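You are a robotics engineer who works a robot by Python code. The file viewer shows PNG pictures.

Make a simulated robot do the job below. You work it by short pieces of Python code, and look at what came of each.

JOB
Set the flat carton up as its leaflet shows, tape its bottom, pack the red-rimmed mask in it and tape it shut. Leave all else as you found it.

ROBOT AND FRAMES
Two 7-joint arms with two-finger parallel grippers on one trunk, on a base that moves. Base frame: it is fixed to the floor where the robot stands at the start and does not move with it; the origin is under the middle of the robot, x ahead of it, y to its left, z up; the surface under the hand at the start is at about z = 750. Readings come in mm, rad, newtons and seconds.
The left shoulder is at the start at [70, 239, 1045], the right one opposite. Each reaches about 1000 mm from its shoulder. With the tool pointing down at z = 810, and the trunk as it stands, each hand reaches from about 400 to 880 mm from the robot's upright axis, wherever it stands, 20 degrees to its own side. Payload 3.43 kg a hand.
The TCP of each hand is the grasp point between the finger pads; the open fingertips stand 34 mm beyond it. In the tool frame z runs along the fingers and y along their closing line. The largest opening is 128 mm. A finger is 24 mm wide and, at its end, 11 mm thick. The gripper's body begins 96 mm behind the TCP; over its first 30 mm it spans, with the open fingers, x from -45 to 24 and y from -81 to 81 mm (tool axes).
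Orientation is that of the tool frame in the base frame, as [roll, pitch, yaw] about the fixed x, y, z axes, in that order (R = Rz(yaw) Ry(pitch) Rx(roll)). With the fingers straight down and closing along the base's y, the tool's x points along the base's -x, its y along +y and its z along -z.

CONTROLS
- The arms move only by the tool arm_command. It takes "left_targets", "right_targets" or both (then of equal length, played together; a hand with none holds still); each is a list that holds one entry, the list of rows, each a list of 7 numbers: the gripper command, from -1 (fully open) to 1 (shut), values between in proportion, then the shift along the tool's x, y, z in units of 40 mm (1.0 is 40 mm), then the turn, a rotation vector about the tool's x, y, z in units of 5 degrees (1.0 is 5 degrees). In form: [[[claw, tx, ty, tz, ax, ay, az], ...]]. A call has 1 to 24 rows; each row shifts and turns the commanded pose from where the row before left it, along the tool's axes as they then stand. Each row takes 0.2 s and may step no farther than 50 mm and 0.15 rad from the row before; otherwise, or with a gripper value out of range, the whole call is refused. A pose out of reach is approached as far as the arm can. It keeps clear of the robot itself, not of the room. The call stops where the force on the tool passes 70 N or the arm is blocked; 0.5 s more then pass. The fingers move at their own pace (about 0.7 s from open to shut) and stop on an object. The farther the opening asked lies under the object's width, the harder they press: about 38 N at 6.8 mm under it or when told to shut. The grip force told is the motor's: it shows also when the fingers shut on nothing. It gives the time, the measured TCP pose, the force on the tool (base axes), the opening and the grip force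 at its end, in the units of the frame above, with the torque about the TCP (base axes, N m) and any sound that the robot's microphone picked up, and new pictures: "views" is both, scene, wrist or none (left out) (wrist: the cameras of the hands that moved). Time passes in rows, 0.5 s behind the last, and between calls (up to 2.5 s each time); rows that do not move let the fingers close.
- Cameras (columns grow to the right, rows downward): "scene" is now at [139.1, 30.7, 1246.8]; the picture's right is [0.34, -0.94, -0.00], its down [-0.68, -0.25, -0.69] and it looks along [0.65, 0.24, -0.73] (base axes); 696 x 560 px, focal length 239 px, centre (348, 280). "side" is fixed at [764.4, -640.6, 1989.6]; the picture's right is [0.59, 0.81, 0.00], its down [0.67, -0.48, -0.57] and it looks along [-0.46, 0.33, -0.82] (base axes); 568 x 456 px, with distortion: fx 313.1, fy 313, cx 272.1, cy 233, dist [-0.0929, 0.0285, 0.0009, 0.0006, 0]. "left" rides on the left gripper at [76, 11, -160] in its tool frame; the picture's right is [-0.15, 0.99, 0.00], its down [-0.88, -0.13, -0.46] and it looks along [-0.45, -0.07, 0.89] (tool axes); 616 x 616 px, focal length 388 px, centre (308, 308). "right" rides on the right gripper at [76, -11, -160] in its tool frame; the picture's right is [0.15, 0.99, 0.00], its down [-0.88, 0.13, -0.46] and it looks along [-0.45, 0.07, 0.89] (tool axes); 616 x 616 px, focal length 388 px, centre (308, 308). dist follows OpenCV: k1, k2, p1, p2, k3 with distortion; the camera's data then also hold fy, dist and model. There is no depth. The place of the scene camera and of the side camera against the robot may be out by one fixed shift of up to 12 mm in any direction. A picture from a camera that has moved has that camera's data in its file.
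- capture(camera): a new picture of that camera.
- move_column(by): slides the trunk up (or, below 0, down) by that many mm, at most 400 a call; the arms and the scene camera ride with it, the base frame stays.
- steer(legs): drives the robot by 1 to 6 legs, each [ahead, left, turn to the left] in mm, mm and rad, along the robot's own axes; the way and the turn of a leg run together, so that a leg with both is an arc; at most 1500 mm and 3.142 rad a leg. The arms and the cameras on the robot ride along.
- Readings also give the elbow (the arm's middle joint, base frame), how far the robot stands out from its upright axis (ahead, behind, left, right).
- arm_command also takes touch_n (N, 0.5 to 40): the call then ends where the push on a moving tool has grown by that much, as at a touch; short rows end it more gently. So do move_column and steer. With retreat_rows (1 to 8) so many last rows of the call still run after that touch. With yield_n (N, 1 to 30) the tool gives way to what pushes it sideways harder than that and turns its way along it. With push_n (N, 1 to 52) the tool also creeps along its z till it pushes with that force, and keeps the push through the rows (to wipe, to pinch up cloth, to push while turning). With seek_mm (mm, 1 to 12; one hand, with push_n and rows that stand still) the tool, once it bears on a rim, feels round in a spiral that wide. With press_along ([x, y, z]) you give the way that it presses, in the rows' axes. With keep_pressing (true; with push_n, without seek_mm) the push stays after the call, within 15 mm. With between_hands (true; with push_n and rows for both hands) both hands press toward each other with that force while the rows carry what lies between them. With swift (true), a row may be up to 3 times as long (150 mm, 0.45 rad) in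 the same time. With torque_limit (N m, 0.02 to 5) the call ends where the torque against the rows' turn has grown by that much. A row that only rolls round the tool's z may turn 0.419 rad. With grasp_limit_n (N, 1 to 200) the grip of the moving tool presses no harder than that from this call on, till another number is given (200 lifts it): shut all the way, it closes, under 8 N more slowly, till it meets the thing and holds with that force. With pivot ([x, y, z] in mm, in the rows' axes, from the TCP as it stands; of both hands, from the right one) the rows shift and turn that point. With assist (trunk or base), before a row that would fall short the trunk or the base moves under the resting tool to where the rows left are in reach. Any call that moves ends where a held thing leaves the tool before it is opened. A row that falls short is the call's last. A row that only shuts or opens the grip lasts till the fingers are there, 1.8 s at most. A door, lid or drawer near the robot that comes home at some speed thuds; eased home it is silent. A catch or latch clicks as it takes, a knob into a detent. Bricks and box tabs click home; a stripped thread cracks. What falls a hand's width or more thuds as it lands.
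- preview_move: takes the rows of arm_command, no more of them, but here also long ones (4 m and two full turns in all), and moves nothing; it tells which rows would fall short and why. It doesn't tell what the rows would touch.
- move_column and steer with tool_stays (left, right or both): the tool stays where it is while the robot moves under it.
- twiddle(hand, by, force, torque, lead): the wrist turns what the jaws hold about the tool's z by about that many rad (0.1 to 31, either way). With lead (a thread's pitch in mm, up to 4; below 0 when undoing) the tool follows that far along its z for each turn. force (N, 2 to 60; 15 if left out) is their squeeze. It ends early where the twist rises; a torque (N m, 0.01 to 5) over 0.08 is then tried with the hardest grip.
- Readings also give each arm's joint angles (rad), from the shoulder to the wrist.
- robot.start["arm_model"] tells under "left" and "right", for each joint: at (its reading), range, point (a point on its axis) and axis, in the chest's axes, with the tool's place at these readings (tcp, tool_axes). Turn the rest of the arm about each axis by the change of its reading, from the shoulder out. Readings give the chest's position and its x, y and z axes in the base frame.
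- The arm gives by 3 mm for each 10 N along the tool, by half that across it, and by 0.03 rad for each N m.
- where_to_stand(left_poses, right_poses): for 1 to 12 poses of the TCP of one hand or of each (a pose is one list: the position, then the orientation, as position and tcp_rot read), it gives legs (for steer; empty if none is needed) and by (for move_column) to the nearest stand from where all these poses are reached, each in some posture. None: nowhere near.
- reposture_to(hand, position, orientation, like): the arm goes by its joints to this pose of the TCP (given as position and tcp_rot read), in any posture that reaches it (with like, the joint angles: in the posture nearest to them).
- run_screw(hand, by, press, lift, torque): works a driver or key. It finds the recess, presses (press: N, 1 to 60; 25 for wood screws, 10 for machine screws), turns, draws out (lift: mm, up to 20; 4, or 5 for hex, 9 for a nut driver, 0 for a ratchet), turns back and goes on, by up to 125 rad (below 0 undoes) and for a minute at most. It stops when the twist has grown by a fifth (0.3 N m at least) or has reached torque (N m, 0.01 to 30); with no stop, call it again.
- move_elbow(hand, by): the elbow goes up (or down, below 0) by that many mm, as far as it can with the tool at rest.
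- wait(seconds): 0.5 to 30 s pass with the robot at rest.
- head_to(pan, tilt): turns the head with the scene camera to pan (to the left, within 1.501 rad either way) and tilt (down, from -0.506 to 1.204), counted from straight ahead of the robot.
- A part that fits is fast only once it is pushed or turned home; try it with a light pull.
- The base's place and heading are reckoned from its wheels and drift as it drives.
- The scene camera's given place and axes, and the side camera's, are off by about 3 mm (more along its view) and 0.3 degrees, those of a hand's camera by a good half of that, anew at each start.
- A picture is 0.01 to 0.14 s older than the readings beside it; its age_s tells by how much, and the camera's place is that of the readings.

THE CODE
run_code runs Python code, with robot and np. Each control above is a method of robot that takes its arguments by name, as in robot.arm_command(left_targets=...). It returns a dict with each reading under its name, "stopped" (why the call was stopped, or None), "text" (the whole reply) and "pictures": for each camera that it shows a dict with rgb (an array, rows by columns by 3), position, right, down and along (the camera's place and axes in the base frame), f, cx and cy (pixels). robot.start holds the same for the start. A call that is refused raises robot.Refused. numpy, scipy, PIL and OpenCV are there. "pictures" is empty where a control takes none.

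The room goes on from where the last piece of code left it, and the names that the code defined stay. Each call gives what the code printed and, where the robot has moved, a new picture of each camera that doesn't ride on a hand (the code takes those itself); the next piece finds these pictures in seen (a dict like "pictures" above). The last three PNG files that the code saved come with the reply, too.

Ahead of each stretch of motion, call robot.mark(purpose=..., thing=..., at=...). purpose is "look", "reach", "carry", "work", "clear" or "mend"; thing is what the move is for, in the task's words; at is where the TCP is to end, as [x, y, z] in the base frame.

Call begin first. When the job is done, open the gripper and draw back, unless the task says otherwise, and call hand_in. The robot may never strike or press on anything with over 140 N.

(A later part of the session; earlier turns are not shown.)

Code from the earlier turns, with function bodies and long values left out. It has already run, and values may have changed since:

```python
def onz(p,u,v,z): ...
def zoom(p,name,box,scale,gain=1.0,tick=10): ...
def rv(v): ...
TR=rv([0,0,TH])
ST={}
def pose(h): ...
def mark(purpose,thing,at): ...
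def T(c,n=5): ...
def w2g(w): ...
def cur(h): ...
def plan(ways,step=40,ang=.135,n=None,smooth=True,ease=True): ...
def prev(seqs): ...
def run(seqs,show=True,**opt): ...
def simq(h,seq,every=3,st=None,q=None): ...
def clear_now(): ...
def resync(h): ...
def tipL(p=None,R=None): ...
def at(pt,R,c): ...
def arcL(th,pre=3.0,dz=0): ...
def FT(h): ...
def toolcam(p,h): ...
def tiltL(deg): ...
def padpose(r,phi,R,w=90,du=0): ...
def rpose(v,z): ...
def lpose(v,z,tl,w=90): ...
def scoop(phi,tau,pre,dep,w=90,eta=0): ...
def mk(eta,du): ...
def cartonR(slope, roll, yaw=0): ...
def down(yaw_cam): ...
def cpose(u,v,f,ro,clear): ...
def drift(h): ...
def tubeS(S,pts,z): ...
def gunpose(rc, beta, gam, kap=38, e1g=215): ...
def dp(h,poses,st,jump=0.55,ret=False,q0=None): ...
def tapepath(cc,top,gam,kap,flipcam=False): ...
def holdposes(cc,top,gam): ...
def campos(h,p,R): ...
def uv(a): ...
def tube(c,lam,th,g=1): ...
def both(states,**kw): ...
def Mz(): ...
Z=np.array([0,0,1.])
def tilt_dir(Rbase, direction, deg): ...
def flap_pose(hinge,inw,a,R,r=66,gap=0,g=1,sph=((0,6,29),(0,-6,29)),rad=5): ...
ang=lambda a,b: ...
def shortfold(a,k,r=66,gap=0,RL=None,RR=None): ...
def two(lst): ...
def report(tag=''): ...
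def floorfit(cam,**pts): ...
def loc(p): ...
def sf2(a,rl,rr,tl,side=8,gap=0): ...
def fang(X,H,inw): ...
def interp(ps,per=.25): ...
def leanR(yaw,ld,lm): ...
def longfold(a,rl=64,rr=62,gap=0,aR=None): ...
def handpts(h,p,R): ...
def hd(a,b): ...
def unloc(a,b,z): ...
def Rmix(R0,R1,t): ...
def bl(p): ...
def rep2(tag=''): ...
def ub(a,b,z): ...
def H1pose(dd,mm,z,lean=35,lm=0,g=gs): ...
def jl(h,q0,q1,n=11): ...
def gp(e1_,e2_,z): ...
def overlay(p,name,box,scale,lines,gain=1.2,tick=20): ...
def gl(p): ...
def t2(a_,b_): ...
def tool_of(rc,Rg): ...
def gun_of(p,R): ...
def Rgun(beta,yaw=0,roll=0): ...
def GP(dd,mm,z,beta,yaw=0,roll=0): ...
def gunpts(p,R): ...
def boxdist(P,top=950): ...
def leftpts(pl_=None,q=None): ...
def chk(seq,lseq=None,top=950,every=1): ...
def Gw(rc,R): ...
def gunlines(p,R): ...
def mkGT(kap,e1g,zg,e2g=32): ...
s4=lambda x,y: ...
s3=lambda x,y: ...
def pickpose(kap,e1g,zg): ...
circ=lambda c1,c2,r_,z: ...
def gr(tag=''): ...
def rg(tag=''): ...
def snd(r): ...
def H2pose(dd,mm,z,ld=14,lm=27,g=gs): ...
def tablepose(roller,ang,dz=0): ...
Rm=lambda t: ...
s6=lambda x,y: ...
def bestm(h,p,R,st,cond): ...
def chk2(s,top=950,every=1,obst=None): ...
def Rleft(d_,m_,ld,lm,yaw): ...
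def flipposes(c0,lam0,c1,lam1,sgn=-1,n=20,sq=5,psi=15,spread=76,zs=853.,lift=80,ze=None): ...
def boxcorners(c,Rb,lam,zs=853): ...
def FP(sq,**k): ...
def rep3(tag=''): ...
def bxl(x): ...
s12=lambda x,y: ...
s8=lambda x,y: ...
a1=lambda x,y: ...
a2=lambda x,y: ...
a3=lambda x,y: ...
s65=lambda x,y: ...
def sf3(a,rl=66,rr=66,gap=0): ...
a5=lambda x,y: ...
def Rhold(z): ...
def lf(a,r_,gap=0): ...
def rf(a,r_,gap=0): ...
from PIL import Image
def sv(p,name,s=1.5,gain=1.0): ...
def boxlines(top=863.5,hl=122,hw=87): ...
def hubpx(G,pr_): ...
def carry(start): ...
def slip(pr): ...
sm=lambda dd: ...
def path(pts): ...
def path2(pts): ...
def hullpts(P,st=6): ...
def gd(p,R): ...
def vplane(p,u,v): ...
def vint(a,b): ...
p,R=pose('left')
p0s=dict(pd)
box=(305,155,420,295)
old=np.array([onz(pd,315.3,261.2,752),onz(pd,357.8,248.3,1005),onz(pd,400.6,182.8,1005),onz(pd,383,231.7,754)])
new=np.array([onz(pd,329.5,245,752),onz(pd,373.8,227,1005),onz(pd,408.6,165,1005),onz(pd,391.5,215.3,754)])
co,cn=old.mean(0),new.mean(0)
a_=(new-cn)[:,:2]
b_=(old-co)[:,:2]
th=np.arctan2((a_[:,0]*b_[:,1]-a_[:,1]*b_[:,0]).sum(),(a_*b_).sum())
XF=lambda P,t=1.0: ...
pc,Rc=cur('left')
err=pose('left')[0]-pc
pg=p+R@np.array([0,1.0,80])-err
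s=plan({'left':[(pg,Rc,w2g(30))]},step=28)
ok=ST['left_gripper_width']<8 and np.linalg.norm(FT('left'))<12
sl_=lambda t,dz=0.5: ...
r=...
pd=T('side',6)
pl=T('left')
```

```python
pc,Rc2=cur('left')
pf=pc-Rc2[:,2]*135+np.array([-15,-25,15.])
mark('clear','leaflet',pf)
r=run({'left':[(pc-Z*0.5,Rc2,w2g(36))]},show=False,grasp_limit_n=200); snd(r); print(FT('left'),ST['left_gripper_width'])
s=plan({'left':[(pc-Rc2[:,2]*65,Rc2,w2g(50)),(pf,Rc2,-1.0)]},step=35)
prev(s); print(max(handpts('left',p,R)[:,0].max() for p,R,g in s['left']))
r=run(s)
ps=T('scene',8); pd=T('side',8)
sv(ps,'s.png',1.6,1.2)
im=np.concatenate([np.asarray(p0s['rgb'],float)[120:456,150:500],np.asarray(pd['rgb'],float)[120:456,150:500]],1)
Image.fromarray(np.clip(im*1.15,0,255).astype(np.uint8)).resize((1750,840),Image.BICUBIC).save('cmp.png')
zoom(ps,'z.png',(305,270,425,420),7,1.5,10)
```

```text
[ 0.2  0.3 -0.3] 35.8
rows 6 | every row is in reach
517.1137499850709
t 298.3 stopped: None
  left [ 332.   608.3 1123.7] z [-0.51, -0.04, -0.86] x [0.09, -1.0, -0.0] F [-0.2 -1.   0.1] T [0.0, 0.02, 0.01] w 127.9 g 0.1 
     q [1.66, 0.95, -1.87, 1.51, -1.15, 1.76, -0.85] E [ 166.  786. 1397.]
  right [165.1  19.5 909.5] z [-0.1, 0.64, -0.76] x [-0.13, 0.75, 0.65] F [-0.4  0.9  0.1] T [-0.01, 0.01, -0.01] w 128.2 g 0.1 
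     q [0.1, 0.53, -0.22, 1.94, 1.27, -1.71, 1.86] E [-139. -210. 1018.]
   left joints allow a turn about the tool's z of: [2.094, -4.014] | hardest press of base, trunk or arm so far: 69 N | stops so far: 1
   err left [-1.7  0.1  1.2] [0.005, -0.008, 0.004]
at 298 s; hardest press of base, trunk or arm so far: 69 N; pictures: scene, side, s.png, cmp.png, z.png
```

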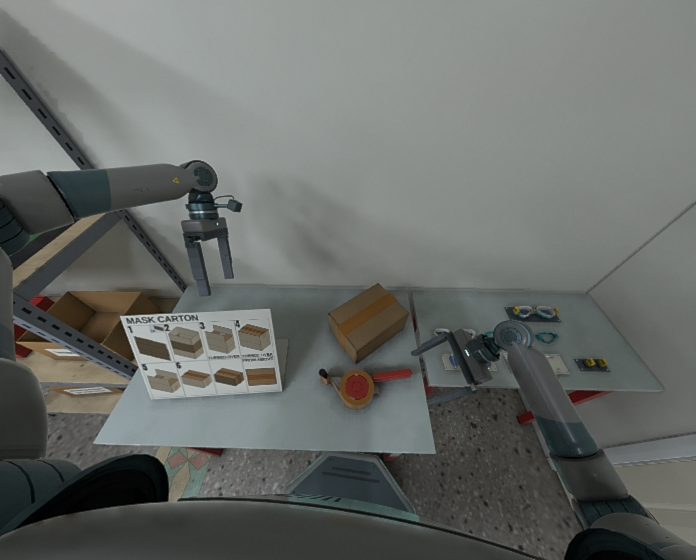

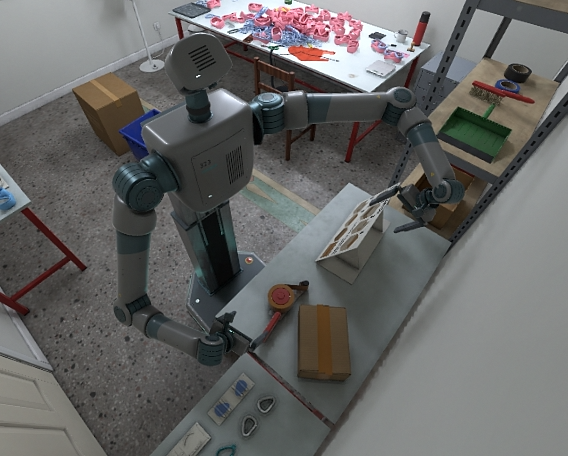

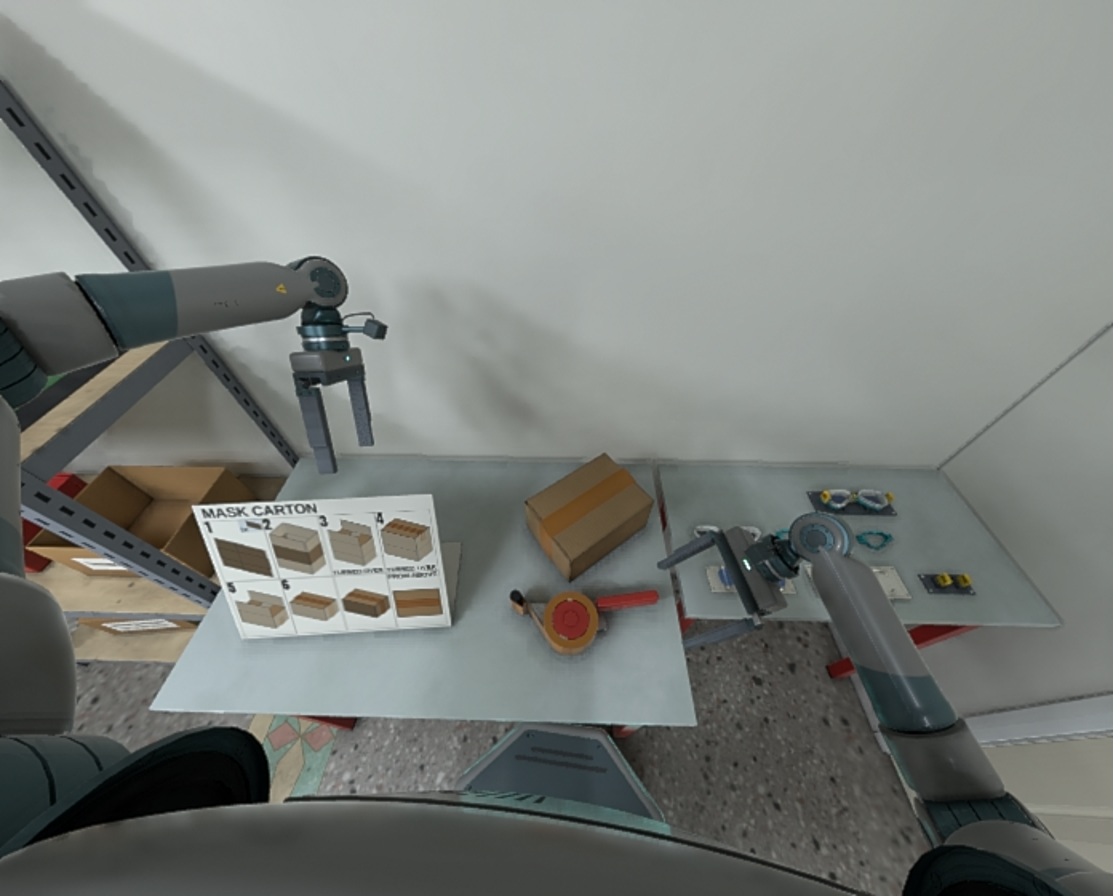

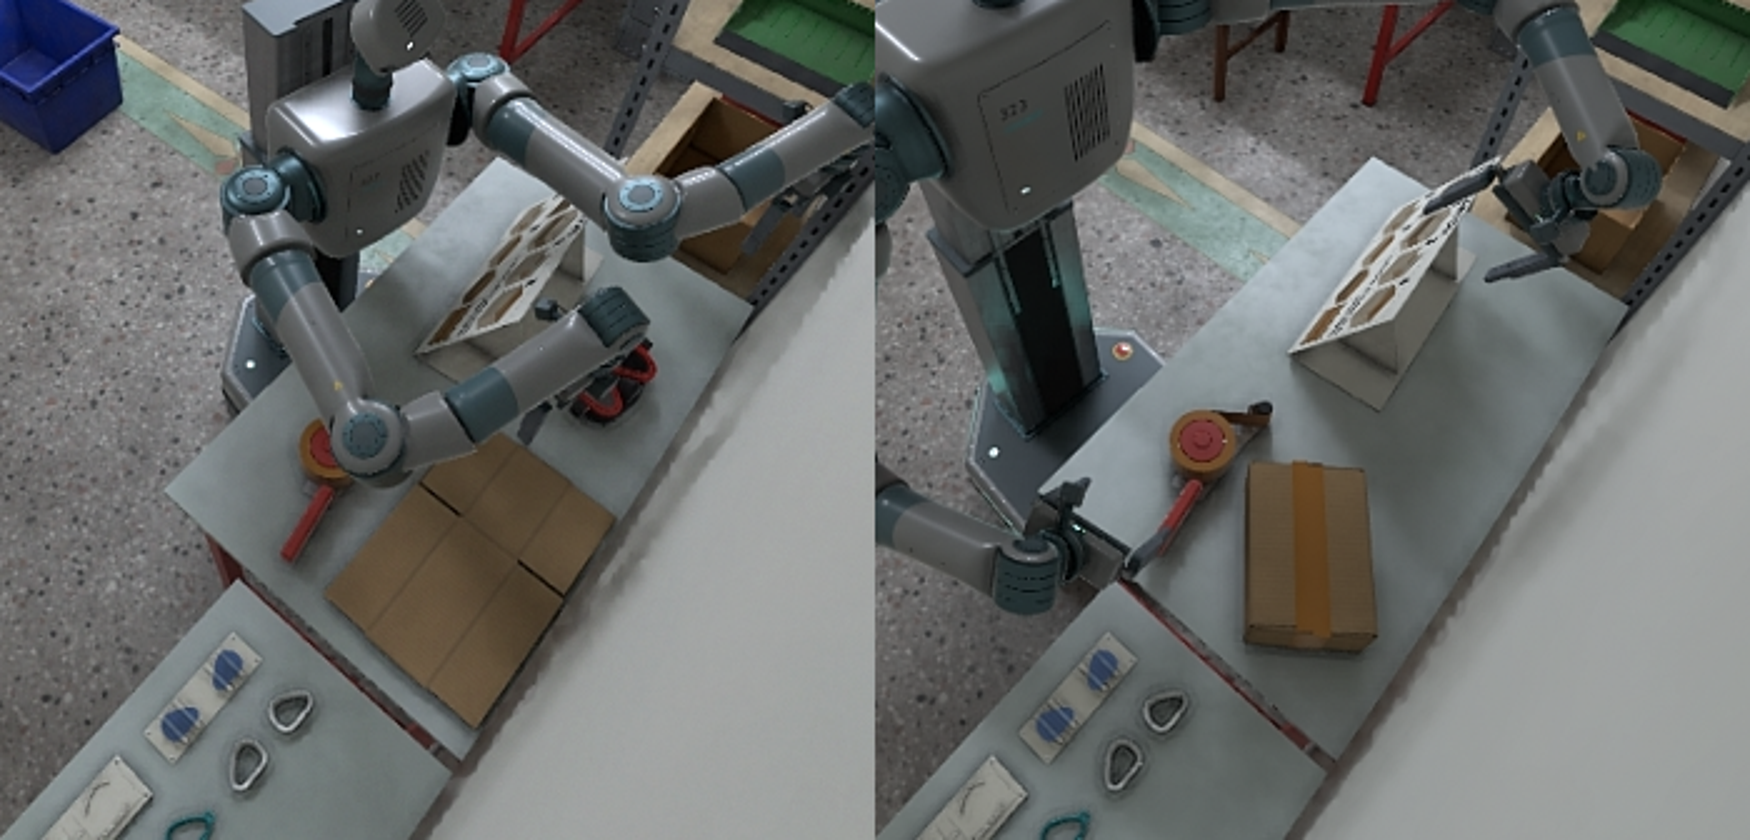

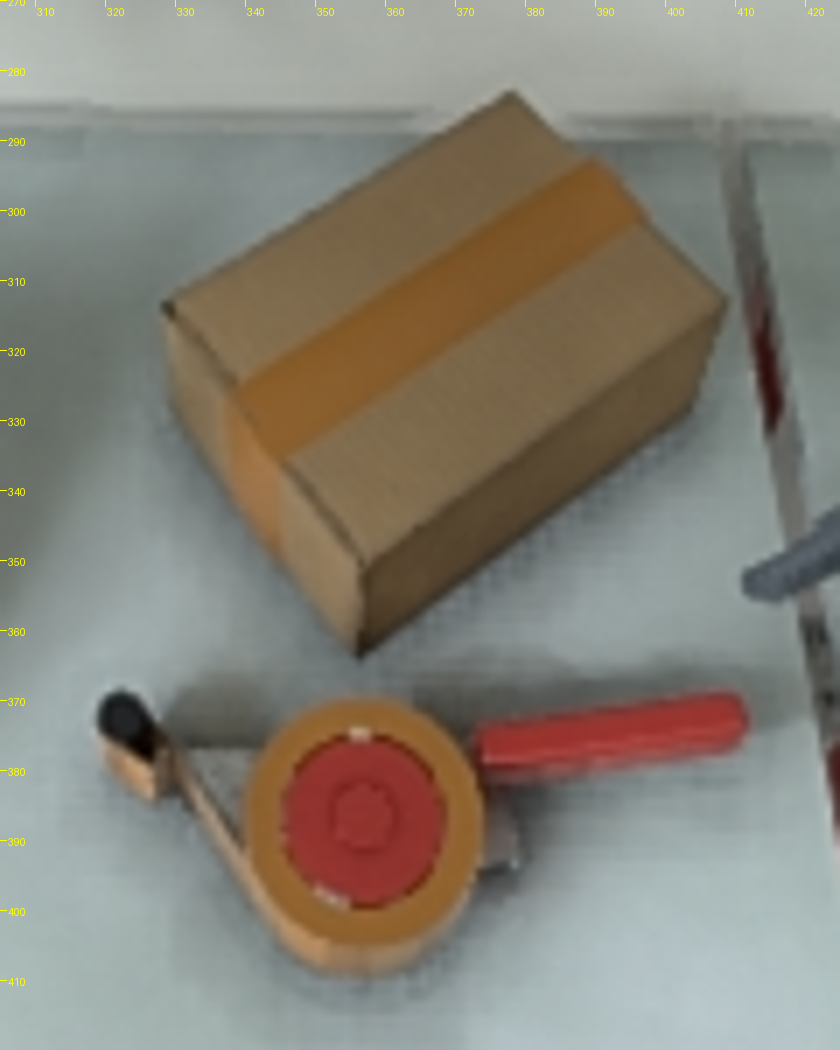

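Request:
hand_in()

```text
Handed in.
```

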